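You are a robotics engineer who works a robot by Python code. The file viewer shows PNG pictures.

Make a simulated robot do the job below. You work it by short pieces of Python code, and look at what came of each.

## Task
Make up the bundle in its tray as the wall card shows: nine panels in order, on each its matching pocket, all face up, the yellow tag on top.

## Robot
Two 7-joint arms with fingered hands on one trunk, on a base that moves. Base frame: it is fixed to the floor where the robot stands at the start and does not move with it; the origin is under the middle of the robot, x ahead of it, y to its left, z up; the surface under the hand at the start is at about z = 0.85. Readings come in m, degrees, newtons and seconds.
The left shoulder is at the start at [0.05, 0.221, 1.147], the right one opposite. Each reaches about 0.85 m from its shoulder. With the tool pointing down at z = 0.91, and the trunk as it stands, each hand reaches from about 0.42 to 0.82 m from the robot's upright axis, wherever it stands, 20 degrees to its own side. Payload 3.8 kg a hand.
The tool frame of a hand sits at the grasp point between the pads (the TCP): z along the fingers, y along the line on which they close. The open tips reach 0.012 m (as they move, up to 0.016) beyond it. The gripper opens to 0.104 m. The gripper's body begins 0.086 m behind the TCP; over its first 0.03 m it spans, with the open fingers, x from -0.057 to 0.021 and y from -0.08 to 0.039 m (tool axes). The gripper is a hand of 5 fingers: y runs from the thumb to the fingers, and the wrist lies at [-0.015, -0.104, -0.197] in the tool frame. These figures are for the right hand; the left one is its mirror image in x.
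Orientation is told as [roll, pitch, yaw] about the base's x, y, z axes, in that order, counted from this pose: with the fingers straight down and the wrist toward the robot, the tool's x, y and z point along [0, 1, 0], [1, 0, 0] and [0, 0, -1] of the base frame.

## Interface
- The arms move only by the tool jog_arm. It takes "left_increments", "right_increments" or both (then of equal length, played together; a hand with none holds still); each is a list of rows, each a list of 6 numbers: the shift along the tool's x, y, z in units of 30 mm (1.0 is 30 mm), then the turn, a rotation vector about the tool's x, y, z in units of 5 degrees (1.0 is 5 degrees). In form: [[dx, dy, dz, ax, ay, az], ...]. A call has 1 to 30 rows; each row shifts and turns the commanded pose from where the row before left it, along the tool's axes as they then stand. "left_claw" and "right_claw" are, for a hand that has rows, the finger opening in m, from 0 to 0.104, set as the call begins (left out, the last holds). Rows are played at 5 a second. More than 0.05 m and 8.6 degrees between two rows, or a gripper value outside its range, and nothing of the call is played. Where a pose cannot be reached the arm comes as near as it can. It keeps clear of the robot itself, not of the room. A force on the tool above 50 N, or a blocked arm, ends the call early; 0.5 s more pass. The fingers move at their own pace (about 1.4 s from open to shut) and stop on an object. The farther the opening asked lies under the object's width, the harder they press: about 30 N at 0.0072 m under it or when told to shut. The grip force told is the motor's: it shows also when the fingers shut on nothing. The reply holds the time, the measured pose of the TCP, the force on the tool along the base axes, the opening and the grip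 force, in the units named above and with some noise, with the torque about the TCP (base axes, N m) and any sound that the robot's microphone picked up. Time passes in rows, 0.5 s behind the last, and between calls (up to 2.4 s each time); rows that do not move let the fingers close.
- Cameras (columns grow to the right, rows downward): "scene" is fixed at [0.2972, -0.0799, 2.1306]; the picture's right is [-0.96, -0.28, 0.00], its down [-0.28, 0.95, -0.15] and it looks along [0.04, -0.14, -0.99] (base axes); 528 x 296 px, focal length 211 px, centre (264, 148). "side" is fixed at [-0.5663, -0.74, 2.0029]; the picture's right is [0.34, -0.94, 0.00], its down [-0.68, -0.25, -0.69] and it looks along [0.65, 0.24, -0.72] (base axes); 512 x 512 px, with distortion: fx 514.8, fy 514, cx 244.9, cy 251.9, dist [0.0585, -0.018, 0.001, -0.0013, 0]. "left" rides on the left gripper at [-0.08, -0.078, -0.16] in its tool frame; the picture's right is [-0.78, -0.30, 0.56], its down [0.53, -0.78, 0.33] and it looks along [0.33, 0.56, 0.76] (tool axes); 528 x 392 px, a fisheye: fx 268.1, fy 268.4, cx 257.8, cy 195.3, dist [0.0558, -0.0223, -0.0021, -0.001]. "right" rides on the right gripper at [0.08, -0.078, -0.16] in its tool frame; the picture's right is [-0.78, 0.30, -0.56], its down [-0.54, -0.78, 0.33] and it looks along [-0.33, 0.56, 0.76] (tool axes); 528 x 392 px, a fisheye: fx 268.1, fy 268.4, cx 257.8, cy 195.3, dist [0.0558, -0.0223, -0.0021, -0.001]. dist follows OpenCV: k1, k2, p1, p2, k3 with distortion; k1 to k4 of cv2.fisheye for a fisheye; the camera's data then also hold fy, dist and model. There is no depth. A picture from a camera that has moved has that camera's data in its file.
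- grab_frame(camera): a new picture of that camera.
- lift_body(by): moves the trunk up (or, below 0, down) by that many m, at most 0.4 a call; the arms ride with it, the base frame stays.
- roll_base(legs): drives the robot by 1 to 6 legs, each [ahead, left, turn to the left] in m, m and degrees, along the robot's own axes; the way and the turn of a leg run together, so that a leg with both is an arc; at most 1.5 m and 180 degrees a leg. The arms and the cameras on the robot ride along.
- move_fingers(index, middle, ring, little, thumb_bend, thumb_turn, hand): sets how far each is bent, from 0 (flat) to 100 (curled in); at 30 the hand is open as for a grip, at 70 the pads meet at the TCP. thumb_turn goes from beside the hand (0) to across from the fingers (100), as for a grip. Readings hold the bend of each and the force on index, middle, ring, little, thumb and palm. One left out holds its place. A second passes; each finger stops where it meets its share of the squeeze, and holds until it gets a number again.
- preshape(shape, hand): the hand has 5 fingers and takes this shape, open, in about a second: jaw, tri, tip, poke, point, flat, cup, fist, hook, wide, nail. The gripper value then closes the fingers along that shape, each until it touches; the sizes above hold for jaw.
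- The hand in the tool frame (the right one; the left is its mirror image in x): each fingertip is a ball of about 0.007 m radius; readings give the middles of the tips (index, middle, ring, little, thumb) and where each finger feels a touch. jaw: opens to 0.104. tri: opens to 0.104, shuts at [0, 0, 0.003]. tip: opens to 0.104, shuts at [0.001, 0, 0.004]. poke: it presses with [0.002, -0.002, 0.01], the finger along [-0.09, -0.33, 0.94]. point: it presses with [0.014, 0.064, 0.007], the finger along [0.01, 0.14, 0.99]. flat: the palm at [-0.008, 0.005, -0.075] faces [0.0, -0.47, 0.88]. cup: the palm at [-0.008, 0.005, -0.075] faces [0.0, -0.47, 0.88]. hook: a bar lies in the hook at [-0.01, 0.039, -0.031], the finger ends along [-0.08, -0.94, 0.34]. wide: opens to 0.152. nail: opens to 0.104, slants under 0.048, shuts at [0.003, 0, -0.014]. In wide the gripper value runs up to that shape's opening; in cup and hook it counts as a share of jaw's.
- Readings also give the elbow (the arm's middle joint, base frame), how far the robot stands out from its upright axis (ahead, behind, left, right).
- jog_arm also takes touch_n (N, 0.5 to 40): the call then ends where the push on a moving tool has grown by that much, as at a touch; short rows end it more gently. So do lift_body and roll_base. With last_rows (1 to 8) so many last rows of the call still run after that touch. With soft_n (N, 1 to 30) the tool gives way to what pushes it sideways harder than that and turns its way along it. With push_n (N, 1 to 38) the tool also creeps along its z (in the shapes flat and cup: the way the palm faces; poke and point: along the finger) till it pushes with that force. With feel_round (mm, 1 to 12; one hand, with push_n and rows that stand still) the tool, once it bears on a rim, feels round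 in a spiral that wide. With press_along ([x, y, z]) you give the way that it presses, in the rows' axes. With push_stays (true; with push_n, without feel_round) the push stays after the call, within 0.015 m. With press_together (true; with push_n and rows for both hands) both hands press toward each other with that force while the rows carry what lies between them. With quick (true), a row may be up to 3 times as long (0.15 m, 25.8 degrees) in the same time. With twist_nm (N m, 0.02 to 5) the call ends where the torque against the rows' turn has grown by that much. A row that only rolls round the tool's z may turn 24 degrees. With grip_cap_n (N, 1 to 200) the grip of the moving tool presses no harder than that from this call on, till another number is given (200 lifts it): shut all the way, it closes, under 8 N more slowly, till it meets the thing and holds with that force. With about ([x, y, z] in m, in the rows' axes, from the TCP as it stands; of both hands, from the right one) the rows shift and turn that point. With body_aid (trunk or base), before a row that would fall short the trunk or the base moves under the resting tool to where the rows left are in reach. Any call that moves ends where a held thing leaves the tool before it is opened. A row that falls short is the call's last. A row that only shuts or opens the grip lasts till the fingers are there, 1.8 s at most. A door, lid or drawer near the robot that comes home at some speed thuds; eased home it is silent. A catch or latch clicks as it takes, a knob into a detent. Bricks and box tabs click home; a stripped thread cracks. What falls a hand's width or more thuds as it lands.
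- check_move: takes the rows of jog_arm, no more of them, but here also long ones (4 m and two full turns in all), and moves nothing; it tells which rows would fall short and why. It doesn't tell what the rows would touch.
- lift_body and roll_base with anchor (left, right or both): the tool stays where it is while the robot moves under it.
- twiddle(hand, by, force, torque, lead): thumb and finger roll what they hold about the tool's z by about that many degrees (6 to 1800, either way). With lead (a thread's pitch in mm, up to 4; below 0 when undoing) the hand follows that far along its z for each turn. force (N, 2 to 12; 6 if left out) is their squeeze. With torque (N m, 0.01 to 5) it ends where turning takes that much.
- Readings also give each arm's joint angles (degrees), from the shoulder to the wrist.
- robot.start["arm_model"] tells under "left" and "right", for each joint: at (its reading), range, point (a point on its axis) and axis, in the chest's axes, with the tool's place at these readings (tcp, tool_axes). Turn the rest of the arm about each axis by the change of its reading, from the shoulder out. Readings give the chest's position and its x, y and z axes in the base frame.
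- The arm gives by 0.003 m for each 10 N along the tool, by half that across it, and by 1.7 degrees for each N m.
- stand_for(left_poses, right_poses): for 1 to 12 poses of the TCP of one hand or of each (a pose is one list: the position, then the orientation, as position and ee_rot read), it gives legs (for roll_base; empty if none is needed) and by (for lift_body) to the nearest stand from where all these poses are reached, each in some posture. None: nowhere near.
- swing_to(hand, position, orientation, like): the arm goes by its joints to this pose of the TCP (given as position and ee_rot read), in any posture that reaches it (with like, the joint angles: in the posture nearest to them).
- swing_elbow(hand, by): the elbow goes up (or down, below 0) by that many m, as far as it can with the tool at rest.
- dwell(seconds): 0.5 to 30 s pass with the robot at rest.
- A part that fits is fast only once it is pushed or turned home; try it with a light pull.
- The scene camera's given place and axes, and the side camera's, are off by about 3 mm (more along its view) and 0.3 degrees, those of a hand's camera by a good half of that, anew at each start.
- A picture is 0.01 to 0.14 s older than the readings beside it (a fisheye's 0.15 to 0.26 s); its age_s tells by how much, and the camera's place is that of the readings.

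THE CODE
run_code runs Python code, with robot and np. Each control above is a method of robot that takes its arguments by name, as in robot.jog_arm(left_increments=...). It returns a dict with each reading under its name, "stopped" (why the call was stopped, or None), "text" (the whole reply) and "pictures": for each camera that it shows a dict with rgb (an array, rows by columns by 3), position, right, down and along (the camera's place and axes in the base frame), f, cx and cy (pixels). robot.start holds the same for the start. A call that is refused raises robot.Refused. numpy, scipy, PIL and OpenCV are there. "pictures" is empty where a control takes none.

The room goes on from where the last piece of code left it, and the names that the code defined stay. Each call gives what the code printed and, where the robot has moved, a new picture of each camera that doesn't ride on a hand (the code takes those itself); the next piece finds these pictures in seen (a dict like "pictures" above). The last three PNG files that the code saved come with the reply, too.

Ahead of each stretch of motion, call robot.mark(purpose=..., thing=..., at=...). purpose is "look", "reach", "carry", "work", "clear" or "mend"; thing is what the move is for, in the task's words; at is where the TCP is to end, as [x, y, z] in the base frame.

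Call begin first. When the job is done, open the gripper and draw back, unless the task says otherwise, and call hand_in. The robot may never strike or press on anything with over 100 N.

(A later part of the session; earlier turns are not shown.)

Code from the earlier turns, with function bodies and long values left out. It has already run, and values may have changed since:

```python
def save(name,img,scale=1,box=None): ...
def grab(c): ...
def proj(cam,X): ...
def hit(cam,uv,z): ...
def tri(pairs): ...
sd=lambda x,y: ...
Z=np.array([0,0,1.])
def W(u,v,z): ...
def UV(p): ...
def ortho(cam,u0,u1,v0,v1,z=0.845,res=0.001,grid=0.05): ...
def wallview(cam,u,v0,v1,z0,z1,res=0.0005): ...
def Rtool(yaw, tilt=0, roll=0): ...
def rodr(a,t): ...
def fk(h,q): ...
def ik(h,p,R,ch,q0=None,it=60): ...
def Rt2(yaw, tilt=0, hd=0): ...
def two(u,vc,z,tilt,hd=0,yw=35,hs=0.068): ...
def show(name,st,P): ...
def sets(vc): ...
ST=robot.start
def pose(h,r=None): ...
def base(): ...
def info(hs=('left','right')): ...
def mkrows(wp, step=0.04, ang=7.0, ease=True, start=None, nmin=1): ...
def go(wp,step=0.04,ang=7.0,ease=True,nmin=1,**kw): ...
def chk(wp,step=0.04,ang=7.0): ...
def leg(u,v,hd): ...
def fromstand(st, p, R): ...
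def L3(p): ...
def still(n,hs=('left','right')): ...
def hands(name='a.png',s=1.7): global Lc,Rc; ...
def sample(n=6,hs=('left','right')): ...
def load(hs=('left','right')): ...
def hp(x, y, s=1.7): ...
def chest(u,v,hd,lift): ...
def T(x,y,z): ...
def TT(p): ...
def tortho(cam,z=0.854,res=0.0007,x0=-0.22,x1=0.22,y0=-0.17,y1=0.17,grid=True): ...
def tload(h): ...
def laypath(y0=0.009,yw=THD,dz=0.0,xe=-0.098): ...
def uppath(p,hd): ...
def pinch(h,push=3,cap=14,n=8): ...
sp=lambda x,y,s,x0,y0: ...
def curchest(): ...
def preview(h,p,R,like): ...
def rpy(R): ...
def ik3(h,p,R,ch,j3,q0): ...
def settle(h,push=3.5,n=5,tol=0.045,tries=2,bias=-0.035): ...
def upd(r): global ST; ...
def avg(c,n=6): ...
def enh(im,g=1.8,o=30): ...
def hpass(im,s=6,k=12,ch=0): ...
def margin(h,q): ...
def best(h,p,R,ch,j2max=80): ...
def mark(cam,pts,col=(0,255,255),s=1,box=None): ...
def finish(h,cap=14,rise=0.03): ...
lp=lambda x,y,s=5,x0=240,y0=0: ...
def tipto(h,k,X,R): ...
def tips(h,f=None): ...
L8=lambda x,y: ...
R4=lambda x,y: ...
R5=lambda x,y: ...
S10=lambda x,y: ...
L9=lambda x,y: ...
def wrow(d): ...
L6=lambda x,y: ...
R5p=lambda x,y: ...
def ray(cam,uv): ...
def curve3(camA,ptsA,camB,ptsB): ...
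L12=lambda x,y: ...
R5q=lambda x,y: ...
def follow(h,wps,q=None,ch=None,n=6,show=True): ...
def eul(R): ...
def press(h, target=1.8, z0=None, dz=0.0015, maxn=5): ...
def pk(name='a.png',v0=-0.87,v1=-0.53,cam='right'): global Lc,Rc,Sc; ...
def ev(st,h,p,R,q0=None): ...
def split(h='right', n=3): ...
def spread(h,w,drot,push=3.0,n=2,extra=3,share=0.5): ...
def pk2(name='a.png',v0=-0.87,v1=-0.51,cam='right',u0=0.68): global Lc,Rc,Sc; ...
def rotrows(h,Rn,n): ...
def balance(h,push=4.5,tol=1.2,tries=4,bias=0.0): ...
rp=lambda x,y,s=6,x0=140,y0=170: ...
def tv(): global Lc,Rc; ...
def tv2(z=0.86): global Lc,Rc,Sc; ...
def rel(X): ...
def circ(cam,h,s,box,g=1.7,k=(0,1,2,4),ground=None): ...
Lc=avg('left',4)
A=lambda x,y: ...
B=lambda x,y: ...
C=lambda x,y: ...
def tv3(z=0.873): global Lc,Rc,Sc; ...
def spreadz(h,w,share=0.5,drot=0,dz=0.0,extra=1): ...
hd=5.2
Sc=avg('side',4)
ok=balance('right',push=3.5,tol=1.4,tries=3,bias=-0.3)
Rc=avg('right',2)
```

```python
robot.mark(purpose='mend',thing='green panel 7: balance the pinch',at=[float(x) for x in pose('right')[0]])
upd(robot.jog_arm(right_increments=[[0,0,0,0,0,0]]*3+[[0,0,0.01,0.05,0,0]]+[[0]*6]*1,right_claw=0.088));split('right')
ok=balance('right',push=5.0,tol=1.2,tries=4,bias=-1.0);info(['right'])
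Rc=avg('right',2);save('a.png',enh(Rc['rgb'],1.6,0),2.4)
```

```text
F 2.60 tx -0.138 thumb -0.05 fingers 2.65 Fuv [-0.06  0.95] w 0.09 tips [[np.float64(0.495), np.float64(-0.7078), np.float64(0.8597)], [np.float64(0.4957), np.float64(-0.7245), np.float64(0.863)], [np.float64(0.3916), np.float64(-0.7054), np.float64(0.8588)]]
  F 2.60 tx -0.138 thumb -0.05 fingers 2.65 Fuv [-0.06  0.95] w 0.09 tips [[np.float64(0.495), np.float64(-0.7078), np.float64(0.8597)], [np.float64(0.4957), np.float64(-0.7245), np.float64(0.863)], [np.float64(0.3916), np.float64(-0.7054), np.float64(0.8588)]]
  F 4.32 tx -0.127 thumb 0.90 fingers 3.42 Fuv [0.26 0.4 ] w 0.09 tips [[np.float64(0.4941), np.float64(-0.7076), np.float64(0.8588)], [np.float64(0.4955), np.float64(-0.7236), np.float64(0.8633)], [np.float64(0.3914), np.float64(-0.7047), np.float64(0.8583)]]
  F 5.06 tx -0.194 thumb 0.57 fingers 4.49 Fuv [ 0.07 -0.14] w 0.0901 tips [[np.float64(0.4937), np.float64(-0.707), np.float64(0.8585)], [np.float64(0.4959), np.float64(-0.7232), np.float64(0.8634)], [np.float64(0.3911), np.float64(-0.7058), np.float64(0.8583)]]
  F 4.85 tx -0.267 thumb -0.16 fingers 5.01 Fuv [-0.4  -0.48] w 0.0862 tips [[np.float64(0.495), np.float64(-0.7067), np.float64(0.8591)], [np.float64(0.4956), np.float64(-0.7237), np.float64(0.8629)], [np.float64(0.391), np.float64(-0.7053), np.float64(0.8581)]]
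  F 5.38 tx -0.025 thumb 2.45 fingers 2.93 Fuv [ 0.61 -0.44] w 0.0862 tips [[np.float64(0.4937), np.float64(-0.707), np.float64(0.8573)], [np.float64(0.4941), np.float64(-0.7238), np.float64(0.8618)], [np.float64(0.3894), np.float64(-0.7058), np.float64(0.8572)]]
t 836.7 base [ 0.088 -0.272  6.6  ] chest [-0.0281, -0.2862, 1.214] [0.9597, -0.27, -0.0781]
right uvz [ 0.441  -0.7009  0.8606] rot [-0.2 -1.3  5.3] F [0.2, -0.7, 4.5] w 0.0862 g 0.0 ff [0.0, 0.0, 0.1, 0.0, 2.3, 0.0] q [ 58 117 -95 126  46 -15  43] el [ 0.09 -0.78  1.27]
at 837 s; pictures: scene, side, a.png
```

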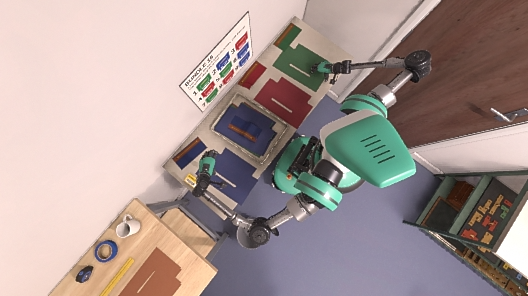

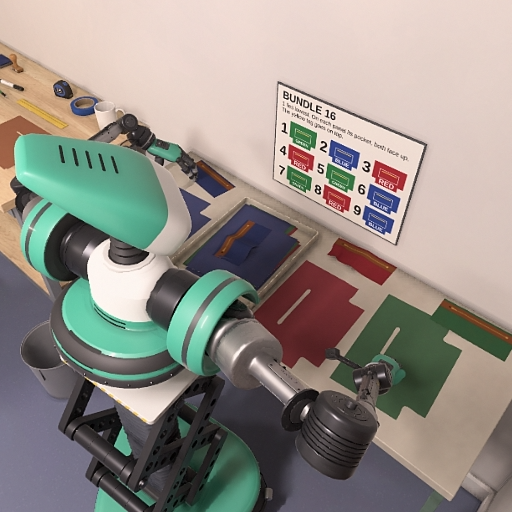

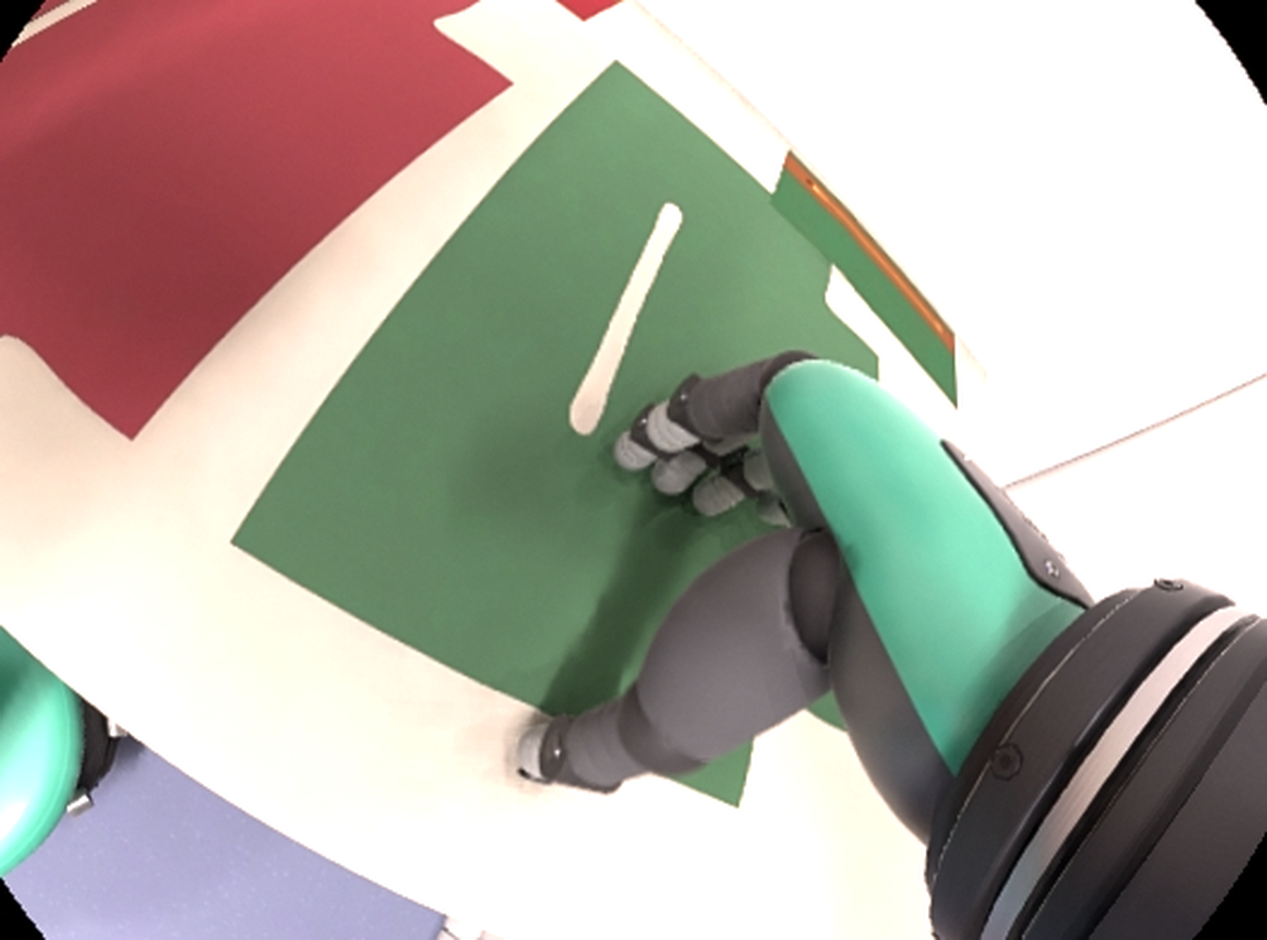

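```python
Rc=avg('right',5);Sc=avg('side',8)
save('a.png',np.hstack([enh(ortho(Rc,0.34,0.85,-0.92,-0.54,0.853,0.0006,0.02),1.4,0),enh(ortho(Sc,0.34,0.85,-0.92,-0.54,0.853,0.0006,0.02),1.5,0)]))
save('b.png',np.vstack([enh(ortho(c,0.68,0.85,-0.92,-0.64,0.853,0.00025,0),2.2,10) for c in (Sc,Rc)]))
```

```text
at 841 s; pictures: a.png, b.png
```

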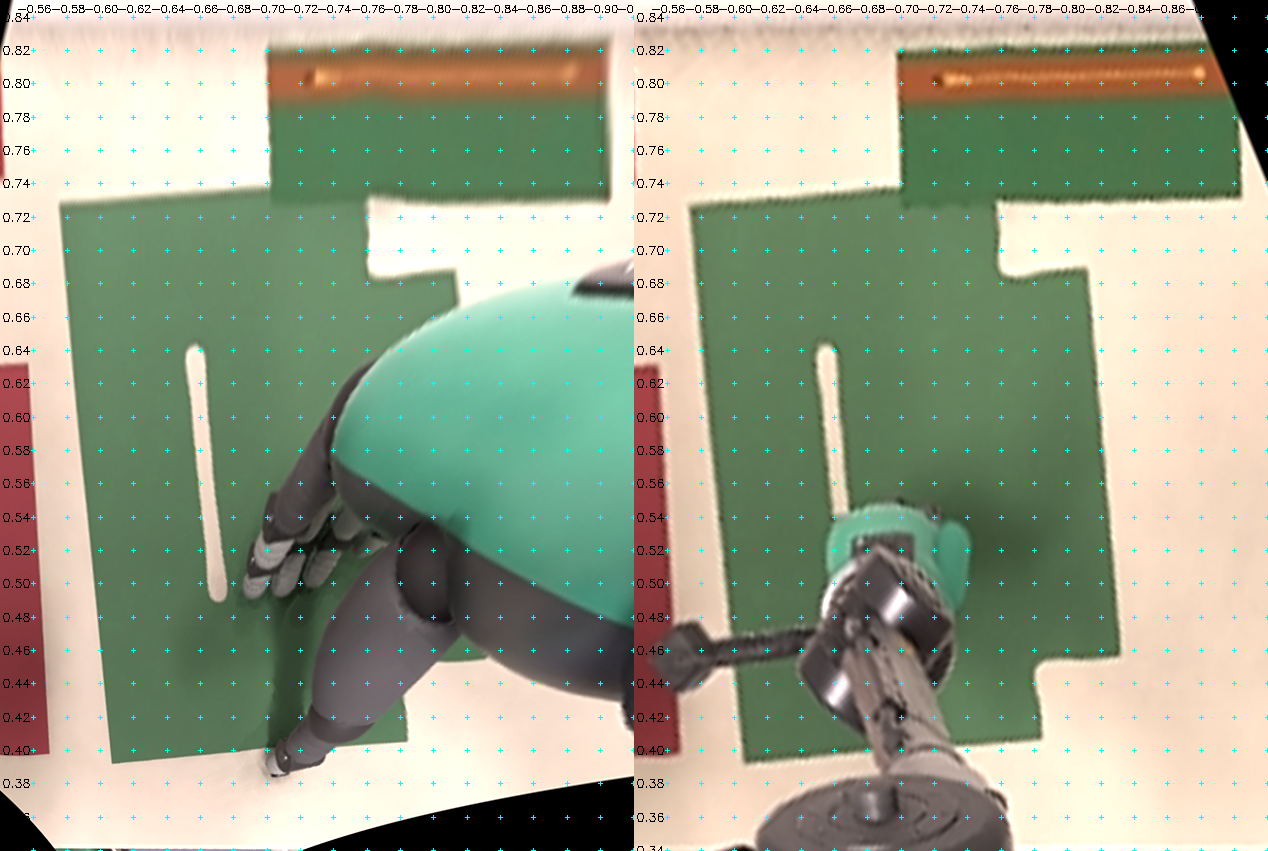

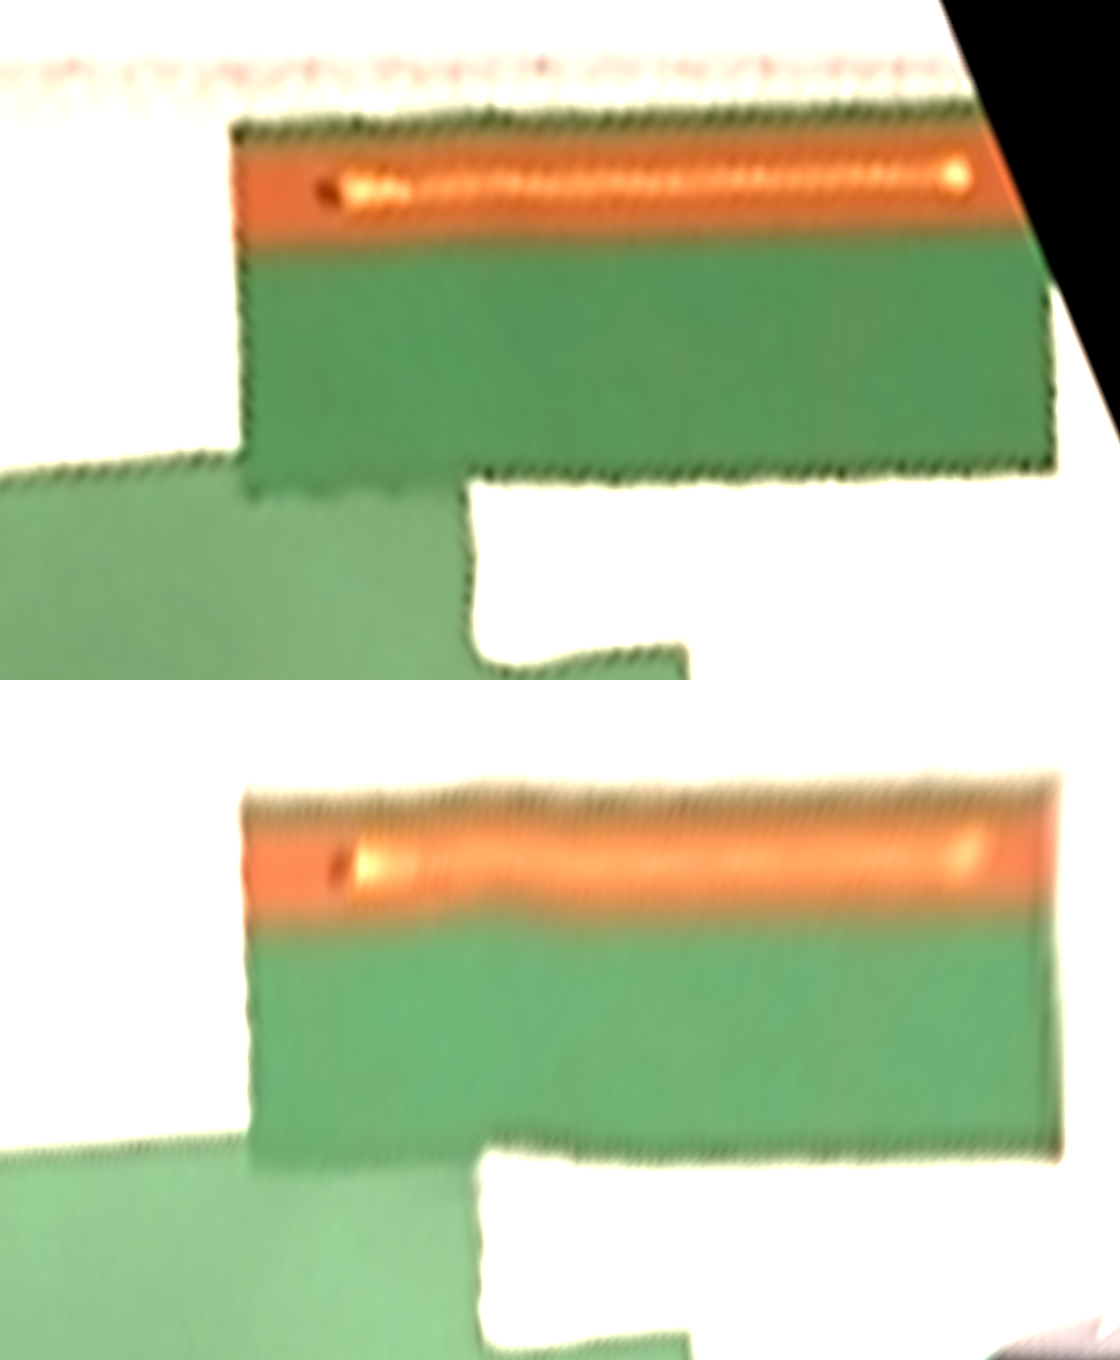

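```python
p,R=pose('right')
Rn=Rtool(5.0,0.7,0)
go({'right':[(p+0.005*Z,R),(W(0.475,-0.6985,0.867),Rn),(W(0.476,-0.6985,0.8615),Rn)]},step=0.01,ease=False)
upd(robot.jog_arm(**still(4,['right']),push_n=6.5))
ok=balance('right',push=6.5,tol=2.0,tries=3,bias=-0.8);info(['right'])
if ok or ST['right_gripper_width']<0.083:
    upd(robot.jog_arm(**still(4,['right']),right_claw=0.058));split('right')
```

```text
F 6.44 tx 0.042 thumb 3.55 fingers 2.89 Fuv [-0.57 -0.07] w 0.0881 tips [[np.float64(0.5288), np.float64(-0.7058), np.float64(0.8595)], [np.float64(0.5315), np.float64(-0.7219), np.float64(0.8631)], [np.float64(0.4241), np.float64(-0.7028), np.float64(0.8596)]]
t 845.3 base [ 0.088 -0.272  6.6  ] chest [-0.0281, -0.2862, 1.214] [0.9597, -0.2699, -0.0781]
right uvz [ 0.4771 -0.698   0.8622] rot [ 0.2 -1.   4.7] F [0.0, -0.7, 2.0] w 0.0881 g 0.0 ff [0.1, 0.0, 0.0, 0.0, 0.1, 0.0] q [ 55 111 -88 121  53 -18  40] el [ 0.12 -0.78  1.26]
  F 4.62 tx 0.209 thumb 5.01 fingers -0.39 Fuv [-0.61 -0.  ] w 0.0642 tips [[np.float64(0.5167), np.float64(-0.7052), np.float64(0.8599)], [np.float64(0.5172), np.float64(-0.723), np.float64(0.8644)], [np.float64(0.4403), np.float64(-0.7006), np.float64(0.8603)]]
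at 847 s; pictures: scene, side
```

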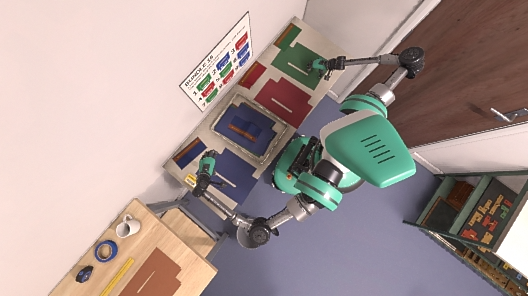

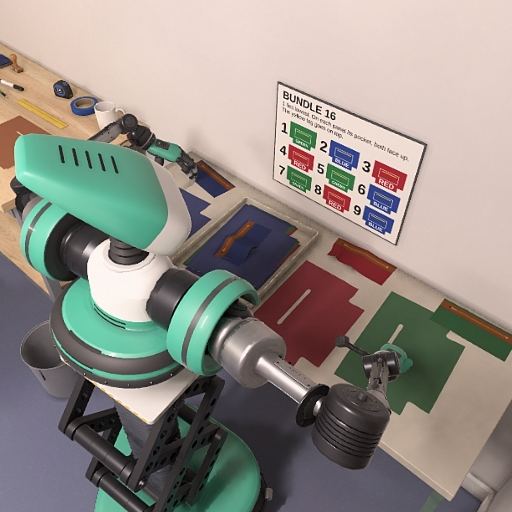

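```python
Rc=avg('right',2);save('a.png',enh(Rc['rgb'],1.6,0),2.4)
```

```text
at 849 s; pictures: a.png
```

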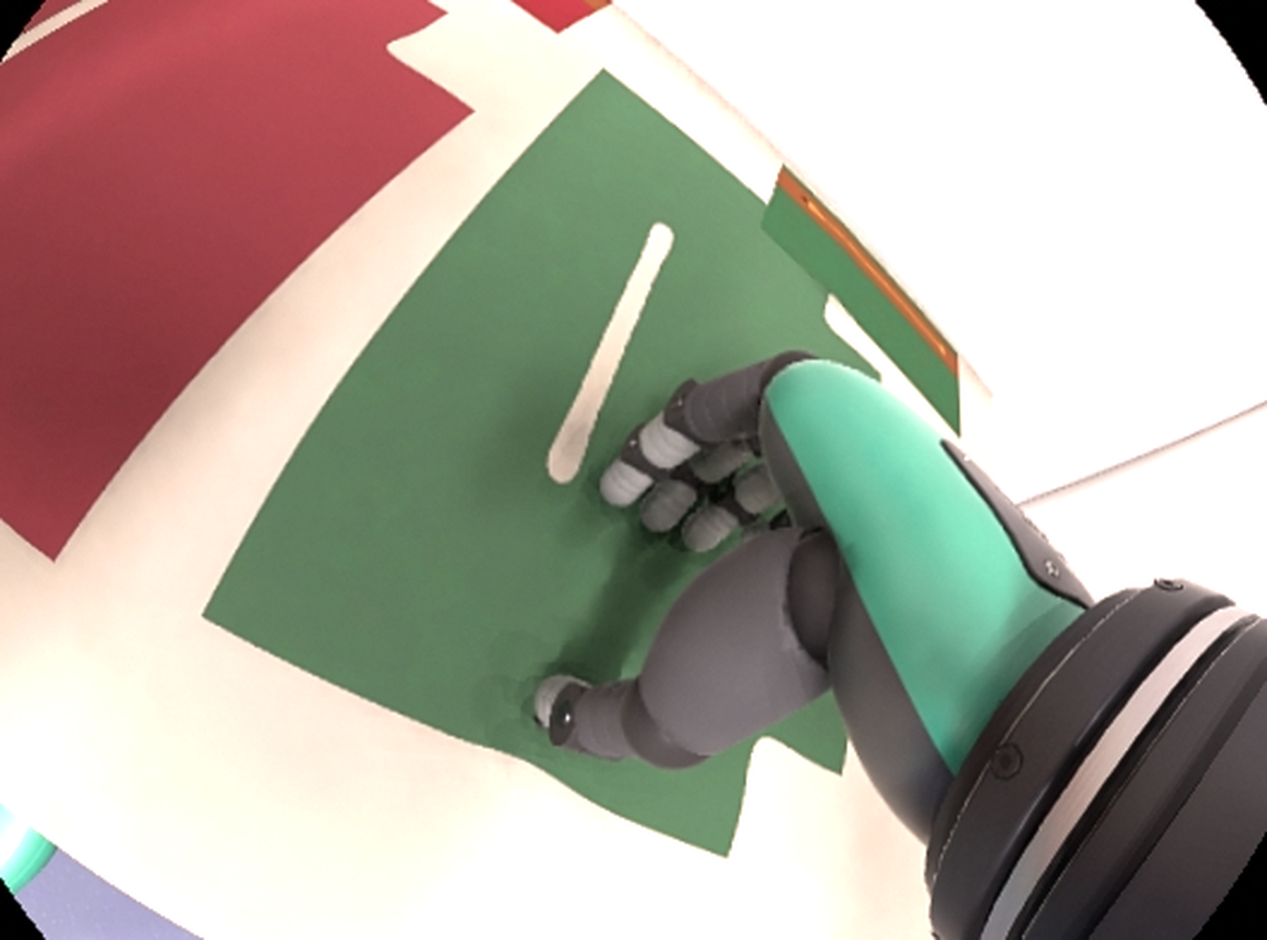

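```python
p,R=pose('right');d=R[:,1].copy();d[2]=0;d=-R.T@d/np.linalg.norm(d)/0.03
upd(robot.jog_arm(right_increments=[[0,0,-0.01,-0.3,0,0]],about=[0,-0.038,0.01]))
p,R=pose('right');d=R[:,1].copy();d[2]=0;d=-R.T@d/np.linalg.norm(d)/0.03
upd(robot.jog_arm(right_increments=[list(d*s)+[0,0,0] for s in (0.005,0.010,0.011,0.008,0.004)]+[[0]*6]*2,right_claw=0.088,push_n=3.0));split('right');info(['right'])
Rc=avg('right',2);save('a.png',enh(Rc['rgb'],1.6,0),2.4)
```

```text
F 5.56 tx 0.243 thumb 5.19 fingers 0.37 Fuv [-1.63 -0.18] w 0.0826 tips [[np.float64(0.4901), np.float64(-0.7076), np.float64(0.8595)], [np.float64(0.4927), np.float64(-0.7246), np.float64(0.863)], [np.float64(0.3888), np.float64(-0.7045), np.float64(0.8585)]]
t 853.5 base [ 0.088 -0.272  6.6  ] chest [-0.0281, -0.2862, 1.214] [0.9597, -0.27, -0.0781]
right uvz [ 0.4388 -0.7005  0.862 ] rot [ 0.1 -1.9  4.7] F [-1.9, 0.4, 4.1] w 0.0826 g 0.0 ff [0.1, 0.0, 0.1, 0.0, 0.1, 0.1] q [ 58 118 -96 126  44 -14  46] el [ 0.08 -0.77  1.27]
at 854 s; pictures: scene, side, a.png
```

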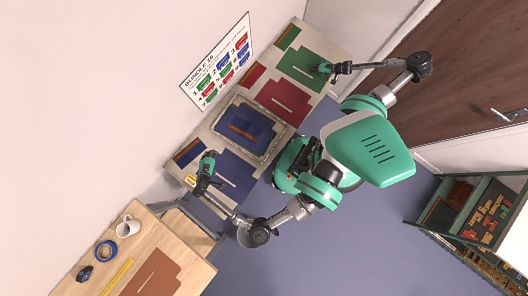

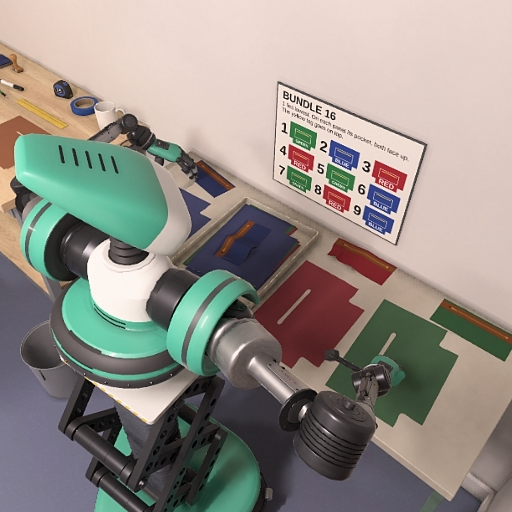

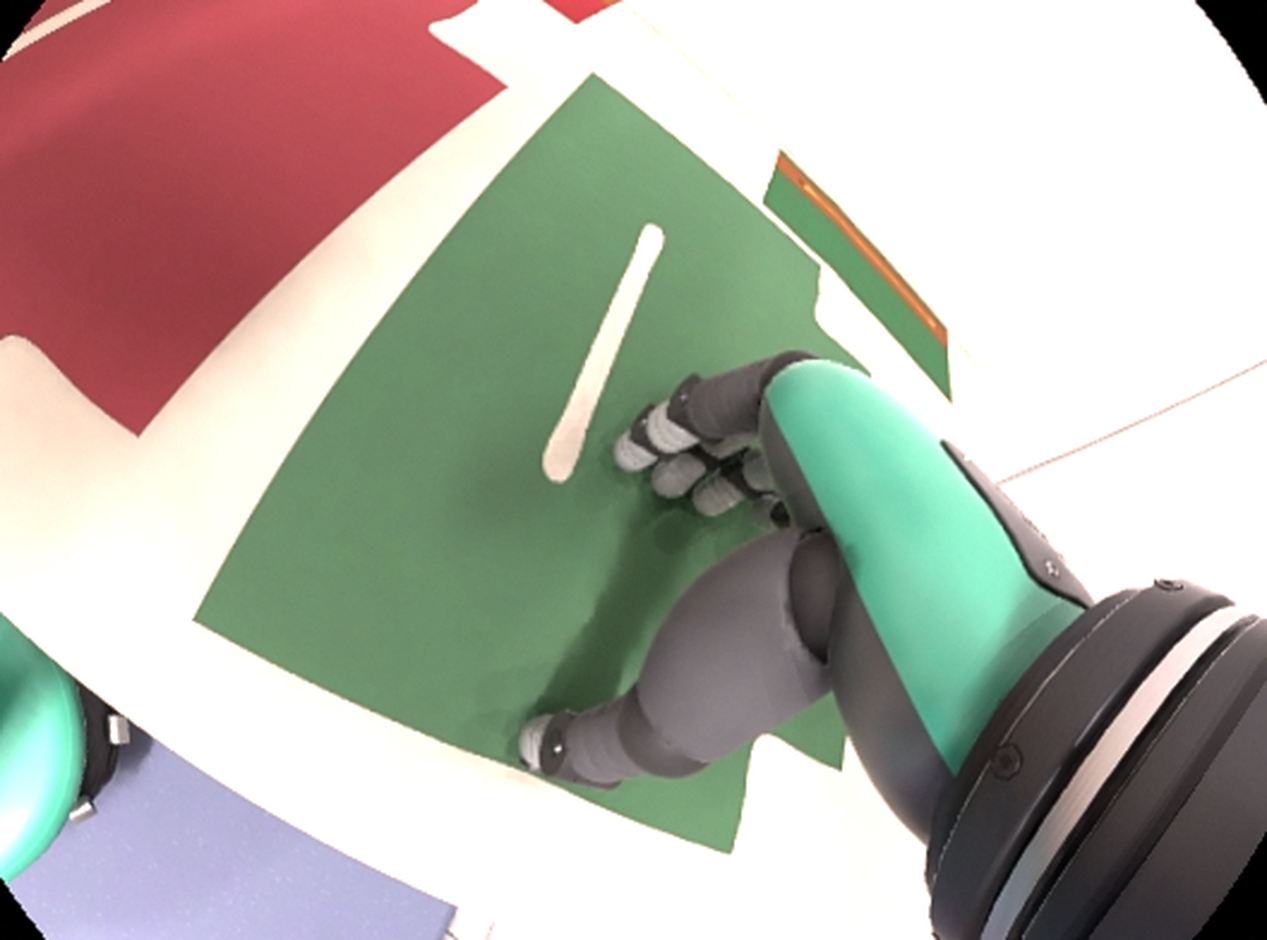

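```python
p,R=pose('right')
Rn=Rtool(5.0,0.2,0)
go({'right':[(p+0.005*Z,R),(W(0.453,-0.6995,0.866),Rn),(W(0.454,-0.6995,0.8612),Rn)]},step=0.008,ease=False)
upd(robot.jog_arm(**still(3,['right'])));split('right');info(['right'])
```

```text
F 3.51 tx 0.243 thumb 4.03 fingers -0.52 Fuv [-0.08 -0.17] w 0.0921 tips [[np.float64(0.507), np.float64(-0.704), np.float64(0.8588)], [np.float64(0.5094), np.float64(-0.7223), np.float64(0.8625)], [np.float64(0.4022), np.float64(-0.7046), np.float64(0.8579)]]
t 858.3 base [ 0.088 -0.272  6.6  ] chest [-0.0278, -0.2862, 1.2141] [0.9597, -0.2698, -0.0783]
right uvz [ 0.4553 -0.6986  0.8628] rot [-0.1 -0.4  5.1] F [1.4, -0.1, 3.8] w 0.0921 g 0.1 ff [0.0, 0.0, 0.1, 0.0, 0.1, 0.0] q [ 53 115 -89 124  49 -15  43] el [ 0.11 -0.78  1.27]
at 858 s; pictures: scene, side
```

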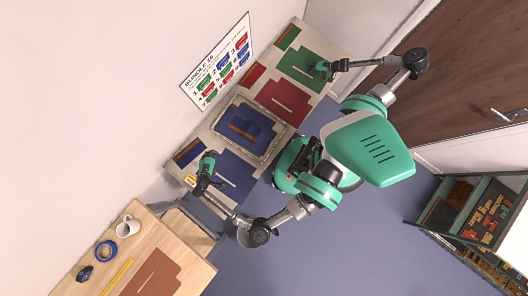

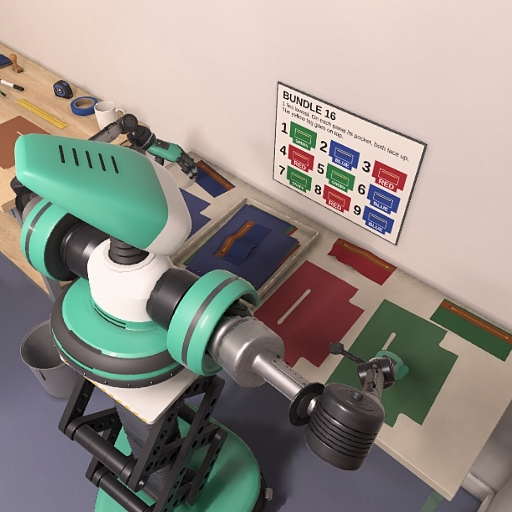

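```python
def lean(h,want=1.5,maxn=4,tot=7.5):
    # tip the fingers down about the thumb till they bear `want` N more than it
    for k in range(maxn):
        Ft,Ff=split(h)
        if Ff>Ft+want-0.7 and Ft>0.8: return True
        if Ff>Ft+want-0.7: row=[0,0,0.012,0,0,0]
        else: row=[0,0,-0.008 if Ft+Ff>tot else 0,0.12 if Ff<0.5 else 0.06,0,0]
        upd(robot.jog_arm(**{h+'_increments':[row]+[[0]*6]*2},about=[0,-0.052,0.009]))
    Ft,Ff=split(h);return Ff>Ft and Ft>0.5
print(lean('right'));info(['right'])
```

```text
F 3.51 tx 0.243 thumb 4.03 fingers -0.52 Fuv [-0.08 -0.17] w 0.0921 tips [[np.float64(0.507), np.float64(-0.704), np.float64(0.8588)], [np.float64(0.5094), np.float64(-0.7223), np.float64(0.8625)], [np.float64(0.4022), np.float64(-0.7046), np.float64(0.8579)]]
  F 4.10 tx 0.060 thumb 2.62 fingers 1.48 Fuv [-0.42 -0.21] w 0.0872 tips [[np.float64(0.5057), np.float64(-0.7067), np.float64(0.8587)], [np.float64(0.5085), np.float64(-0.7241), np.float64(0.8613)], [np.float64(0.4022), np.float64(-0.705), np.float64(0.8583)]]
  F 3.93 tx -0.145 thumb 0.51 fingers 3.42 Fuv [-0.93 -0.32] w 0.0885 tips [[np.float64(0.5045), np.float64(-0.7075), np.float64(0.8583)], [np.float64(0.5082), np.float64(-0.7242), np.float64(0.8618)], [np.float64(0.4019), np.float64(-0.7051), np.float64(0.8586)]]
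  F 4.32 tx -0.173 thumb 0.42 fingers 3.90 Fuv [-1.06 -0.19] w 0.0884 tips [[np.float64(0.5048), np.float64(-0.7074), np.float64(0.8583)], [np.float64(0.5086), np.float64(-0.724), np.float64(0.8618)], [np.float64(0.4022), np.float64(-0.7051), np.float64(0.8586)]]
  F 6.08 tx -0.268 thumb 0.35 fingers 5.73 Fuv [-1.49 -0.11] w 0.0877 tips [[np.float64(0.5051), np.float64(-0.7076), np.float64(0.858)], [np.float64(0.5089), np.float64(-0.7242), np.float64(0.8615)], [np.float64(0.4025), np.float64(-0.7053), np.float64(0.8587)]]
False
t 864.5 base [ 0.088 -0.272  6.6  ] chest [-0.0283, -0.2858, 1.214] [0.9597, -0.27, -0.0778]
right uvz [ 0.4543 -0.7008  0.8618] rot [-0.1 -0.2  5.1] F [-0.4, 1.3, 6.3] w 0.0877 g 0.0 ff [0.1, 0.0, 0.0, 0.0, 0.0, 0.1] q [ 52 114 -89 124  50 -15  42] el [ 0.11 -0.77  1.28]
at 865 s; pictures: scene, side
```

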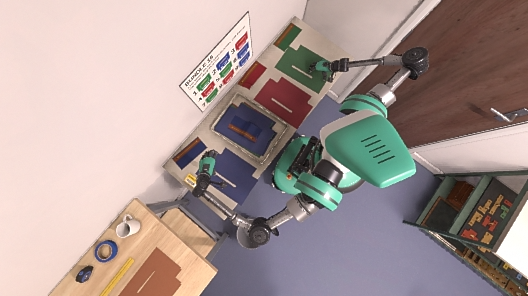

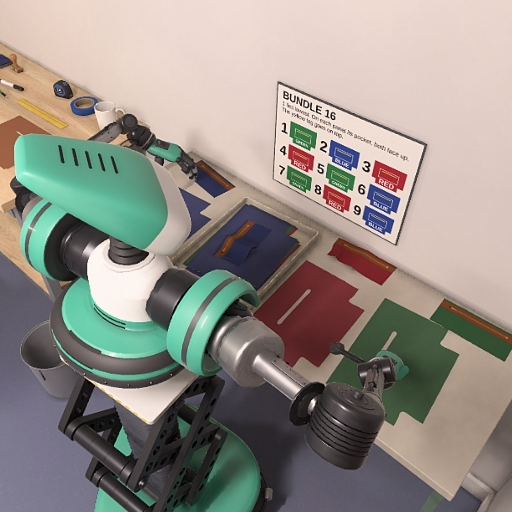

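```python
robot.mark(purpose='reach',thing='green panel 7',at=[float(x) for x in pose('right')[0]])
upd(robot.jog_arm(**still(4,['right']),right_claw=0.058));split('right')
```

```text
F 6.51 tx -0.119 thumb 1.75 fingers 4.76 Fuv [0.12 0.09] w 0.0466 tips [[np.float64(0.491), np.float64(-0.7085), np.float64(0.8588)], [np.float64(0.4883), np.float64(-0.7256), np.float64(0.8599)], [np.float64(0.4326), np.float64(-0.7015), np.float64(0.8588)]]
at 866 s; pictures: scene, side
```

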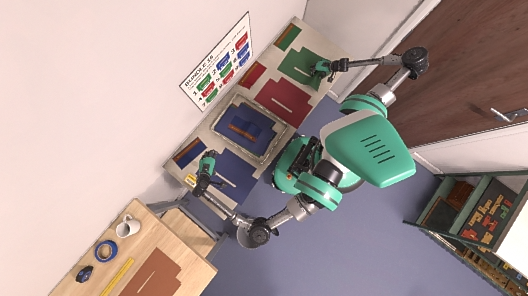

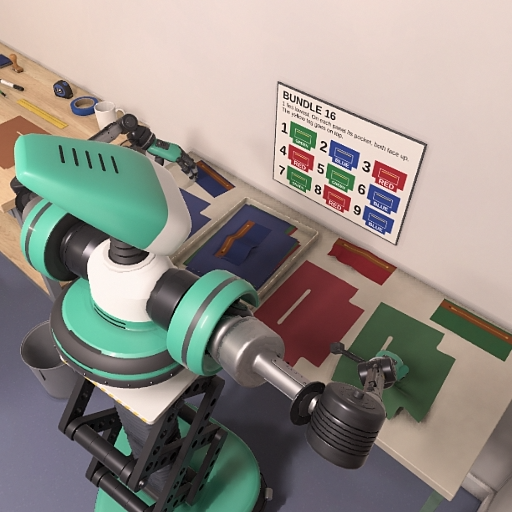

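```python
Rc=grab('right');save('a.png',enh(Rc['rgb'],1.6,0),2.4)
```

```text
at 868 s; pictures: a.png
```

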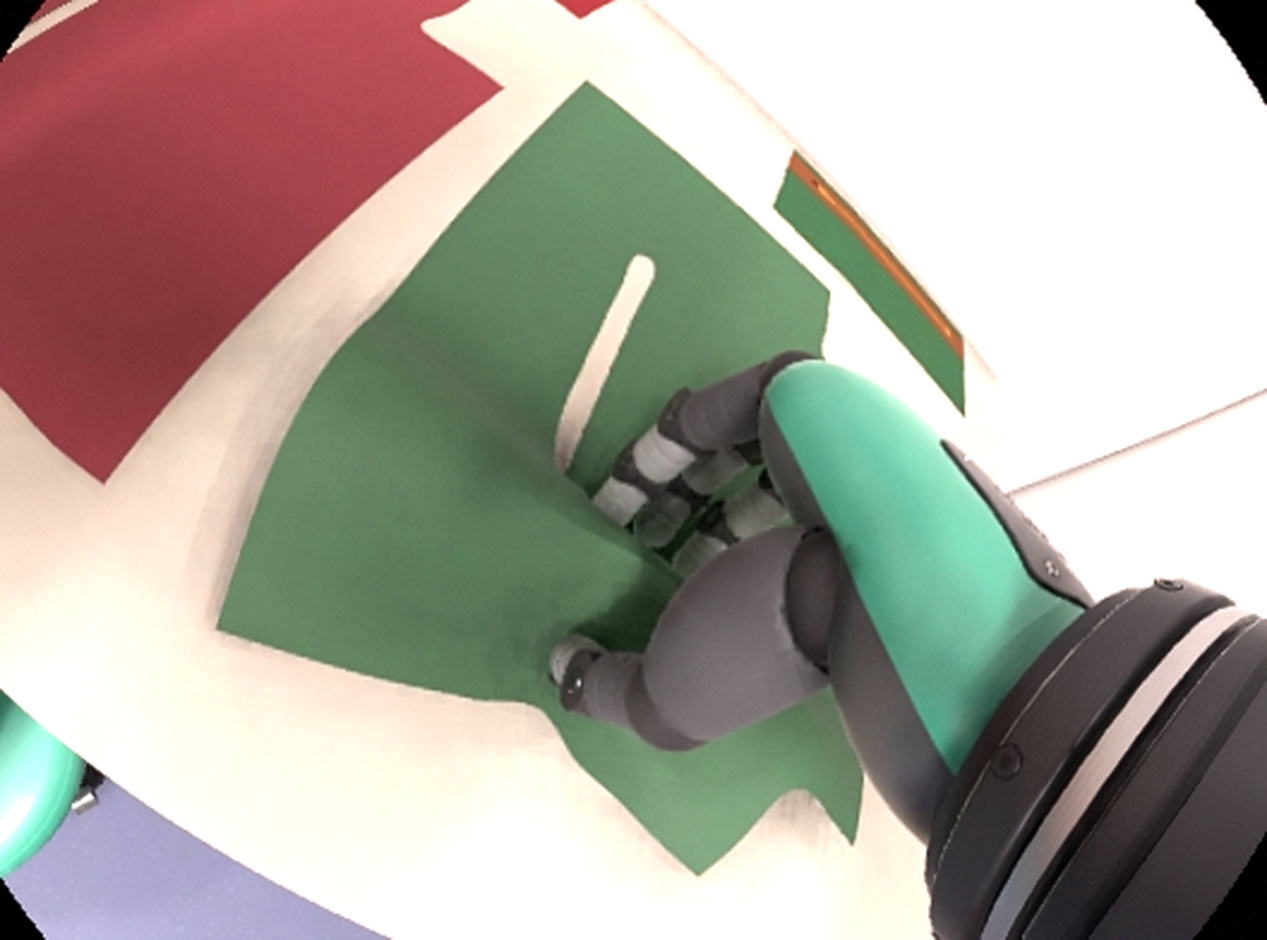

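```python
finish('right',cap=11,rise=0.05)
robot.mark(purpose='carry',thing='green panel 7',at=[float(x) for x in T(-0.07,0.016,0.876)])
p,R=pose('right');u,v,_=UV(p);c,s=np.cos(np.radians(hd)),np.sin(np.radians(hd))
wp=[(W(u+c*d,v+s*d,z),Rtool(hd,t)) for d,z,t in ((.055,1.0,10),(.125,1.09,17),(.18,1.165,20))]+[(W(0.665,-0.45,1.195),Rtool(5,20,0)),(T(0.125,0.012,1.18),Rtool(4.2,20,0))]
r=chk({'right':wp})
if 'every row is in reach' in r['text']:
    go({'right':wp});info(['right'])
```

```text
w 0.0195 10.5 [ 1.203 -0.023]
  w 0.0127 11.1 [ 2.3   -0.032]
  w 0.0099 11.3 [ 2.903 -0.029]
every row is in reach
right fingertips at the last pose, as now bent (base frame): [[0.613, -0.389, 1.179], [0.608, -0.404, 1.179], [0.6, -0.419, 1.18], [0.593, -0.433, 1.193], [0.598, -0.389, 1.177]]
t 880.0 base [ 0.088 -0.272  6.6  ] chest [-0.029, -0.2865, 1.2143] [0.9597, -0.2699, -0.0787]
right uvz [ 0.7038 -0.1337  1.1768] rot [  0.1 -20.1   4.2] F [-0.3, 0.2, -0.2] w 0.0071 g 11.5 ff [0.0, 0.0, 0.1, 0.0, 0.1, 0.0] q [ 93   4 -68  76  30 -87  63] el [ 0.44 -0.46  1.21]
at 880 s; pictures: scene, side
```

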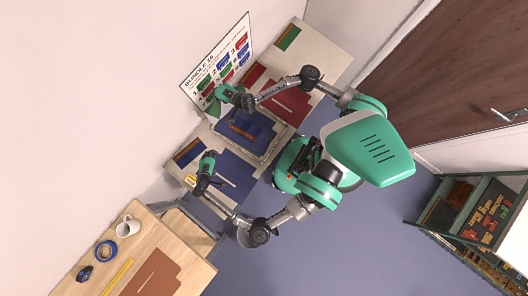

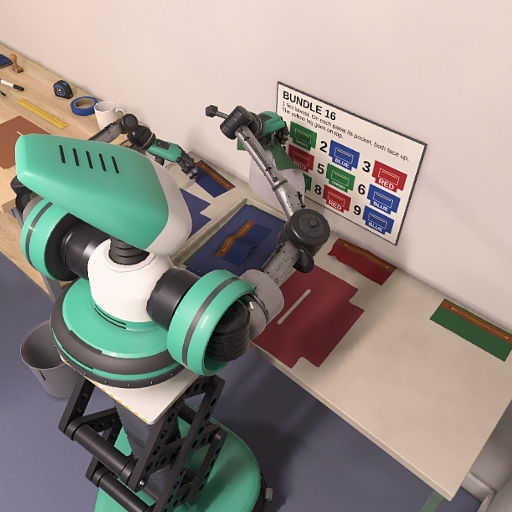

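```python
hands('a.png');Sc=avg('side',3);save('b.png',Sc['rgb'],5,(150,90,360,300))
```

```text
at 884 s; pictures: a.png, b.png
```

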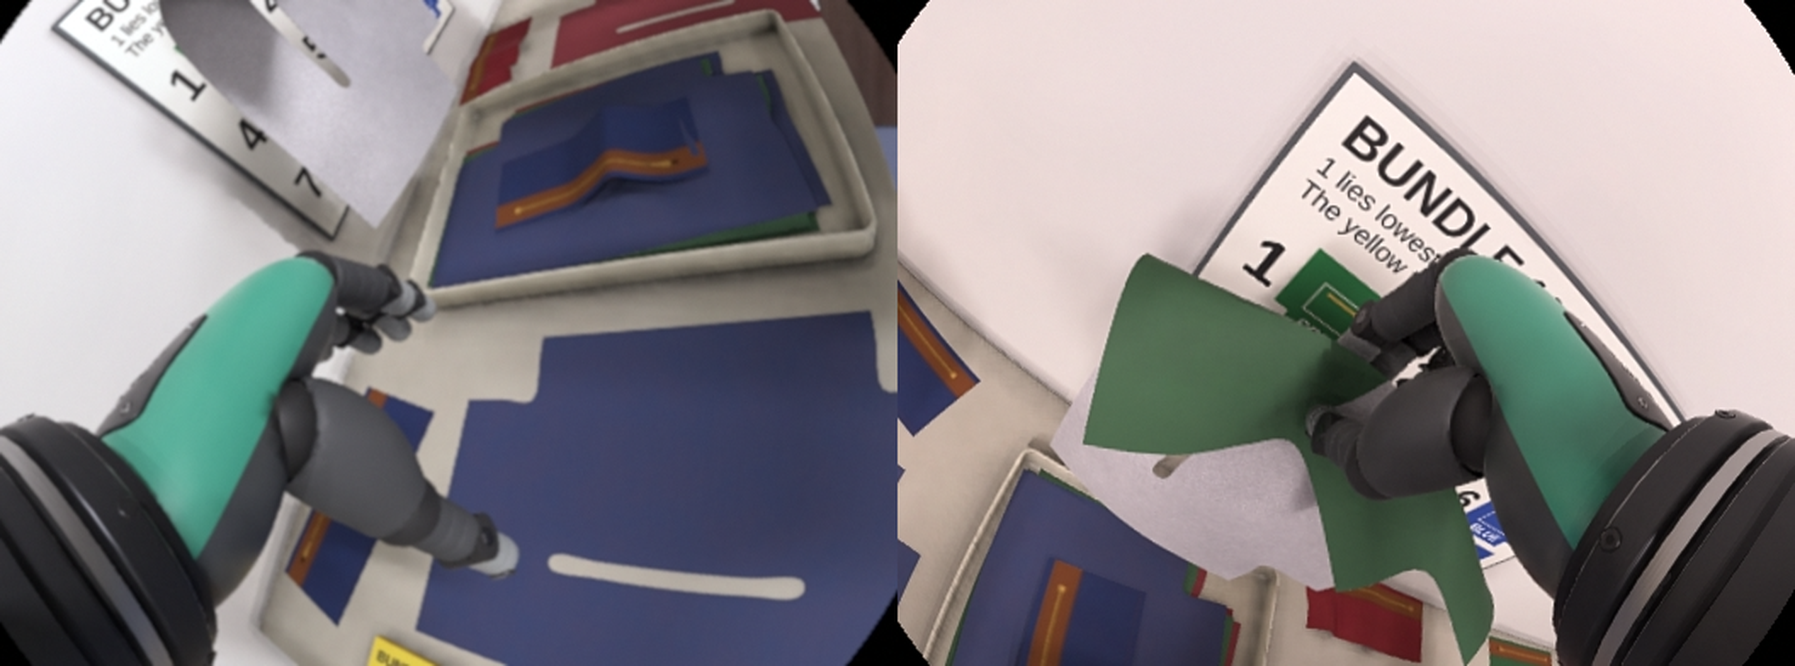

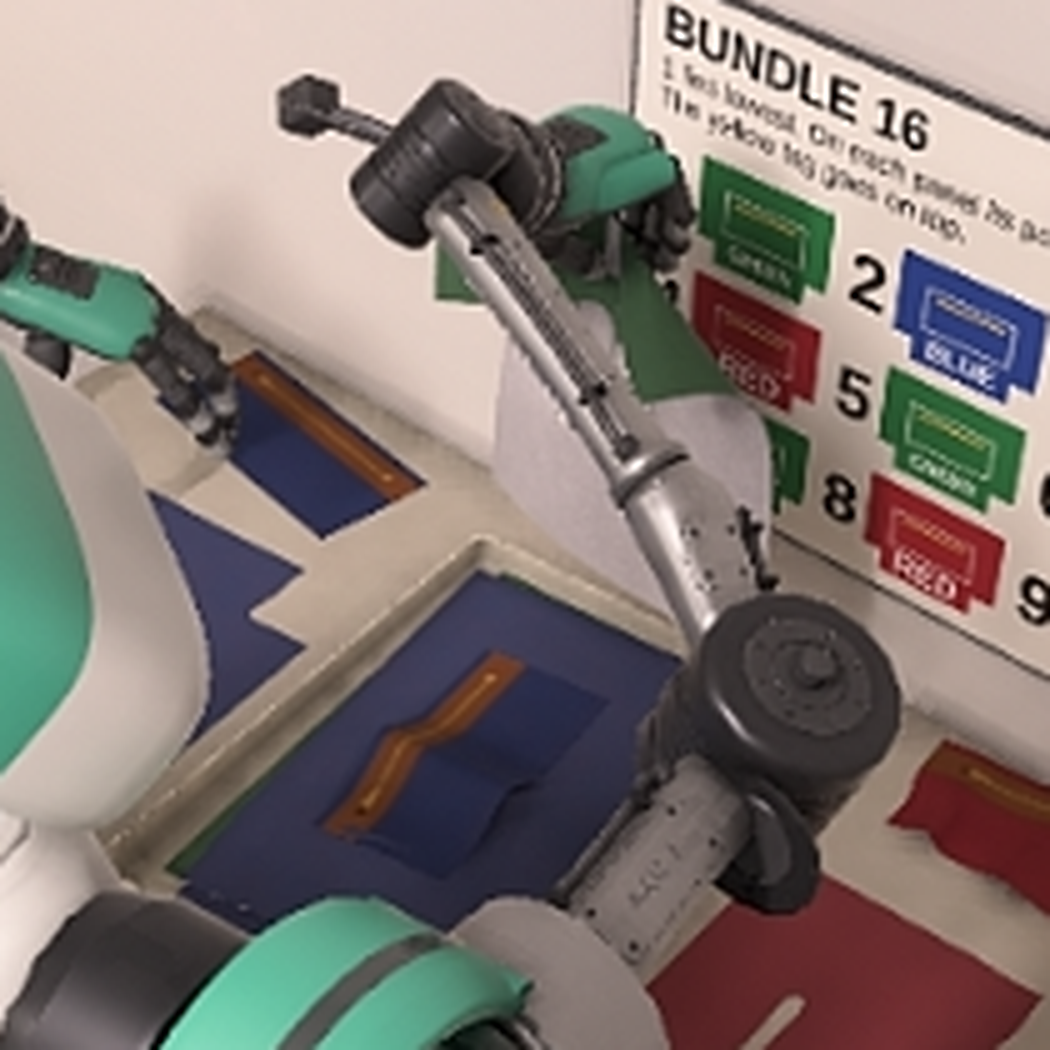

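```python
for nm,pts in [('far L',[hp(378,227),hp(1051,441),sp(495,470,5,150,90)]),('far R',[hp(460,88),hp(1232,587)]),('notch in',[hp(425,55),hp(1250,565)]),('slit far',[hp(347,87),hp(1155,476)]),('near L',[hp(1084,443),sp(436,298,5,150,90)]),('near R',[hp(1336,588),sp(640,398,5,150,90)])]:
    X,e=tri(pts);print(nm,np.round(TT(X),3),e)
print(np.round(TT(pose('right')[0]),3))
```

```text
far L [0.165 0.117 0.954] [array([-2.7, -0.1]), array([-1.1,  1.3]), array([0.2, 0.7])]
far R [ 0.128 -0.066  0.945] [array([ 0.2, -0.1]), array([-0.1, -0.3])]
notch in [ 0.128 -0.052  1.   ] [array([-0.5,  0.3]), array([0.1, 0.7])]
slit far [0.138 0.046 1.045] [array([ 0.8, -0.4]), array([-0.2, -1.1])]
near L [0.077 0.093 1.149] [array([-1.3,  0.8]), array([ 0.3, -0.2])]
near R [ 0.083 -0.04   1.131] [array([ 5.5, -5.8]), array([-1.7,  1.7])]
[0.125 0.014 1.177]
at 884 s; pictures: none, as the robot has not moved
```

```python
wp=[(T(0.147,0.0135,1.125),Rtool(14,20,0)),(T(0.147,0.0135,1.09),Rtool(14.5,20,0)),(T(0.108,0.014,1.054),Rtool(12,17,0)),(T(0.062,0.015,1.014),Rtool(9,13,0)),(T(0.012,0.016,0.975),Rtool(6,6,0)),(T(-0.034,0.017,0.941),Rtool(4.5,-3,0)),(T(-0.052,0.017,0.92),Rtool(4.2,-6,0))]
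r=chk({'right':wp},step=0.025)
if 'every row is in reach' in r['text']: go({'right':wp},step=0.025);info(['right'])
```

```text
every row is in reach
right fingertips at the last pose, as now bent (base frame): [[0.443, -0.331, 0.917], [0.438, -0.347, 0.918], [0.429, -0.361, 0.921], [0.429, -0.377, 0.933], [0.429, -0.332, 0.922]]
t 889.4 base [ 0.088 -0.272  6.6  ] chest [-0.0288, -0.2863, 1.214] [0.9596, -0.2699, -0.079]
right uvz [ 0.5272 -0.1462  0.9221] rot [-0.2  6.4  4.2] F [0.0, 0.1, 1.4] w 0.0071 g 10.8 ff [0.1, 0.1, 0.0, 0.0, 0.0, 0.0] q [ 67  11 -77  99  34 -96  80] el [ 0.41 -0.49  1.08]
at 889 s; pictures: scene, side
```

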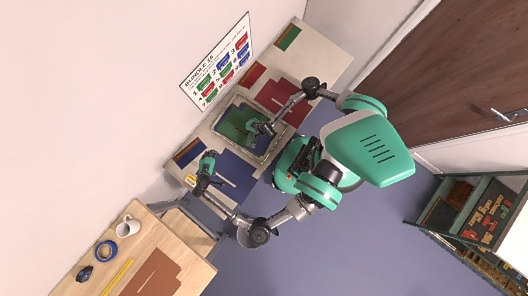

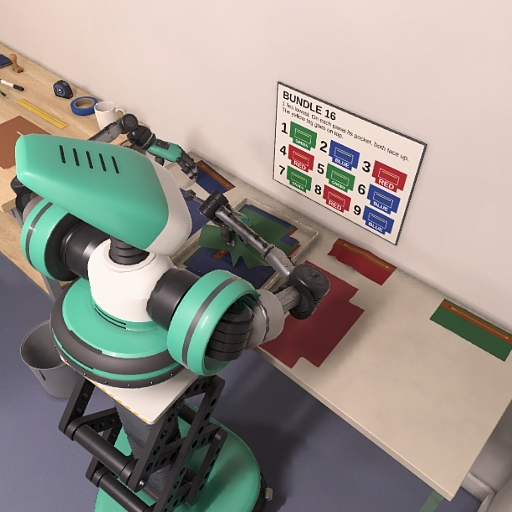

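```python
def tv4(z=0.864):
    global Lc,Rc,Sc
    Lc=avg('left',2);Rc=grab('right');Sc=avg('side',2)
    save('a.png',enh(Lc['rgb'],1.7,0),5,(240,0,520,190))
    save('b.png',np.hstack([enh(tortho(Sc,z),1.4,0),enh(tortho(Lc,z),1.6,0),enh(tortho(Rc,z),1.7,0)]),1.2)
tv4()
```

```text
at 892 s; pictures: a.png, b.png
```

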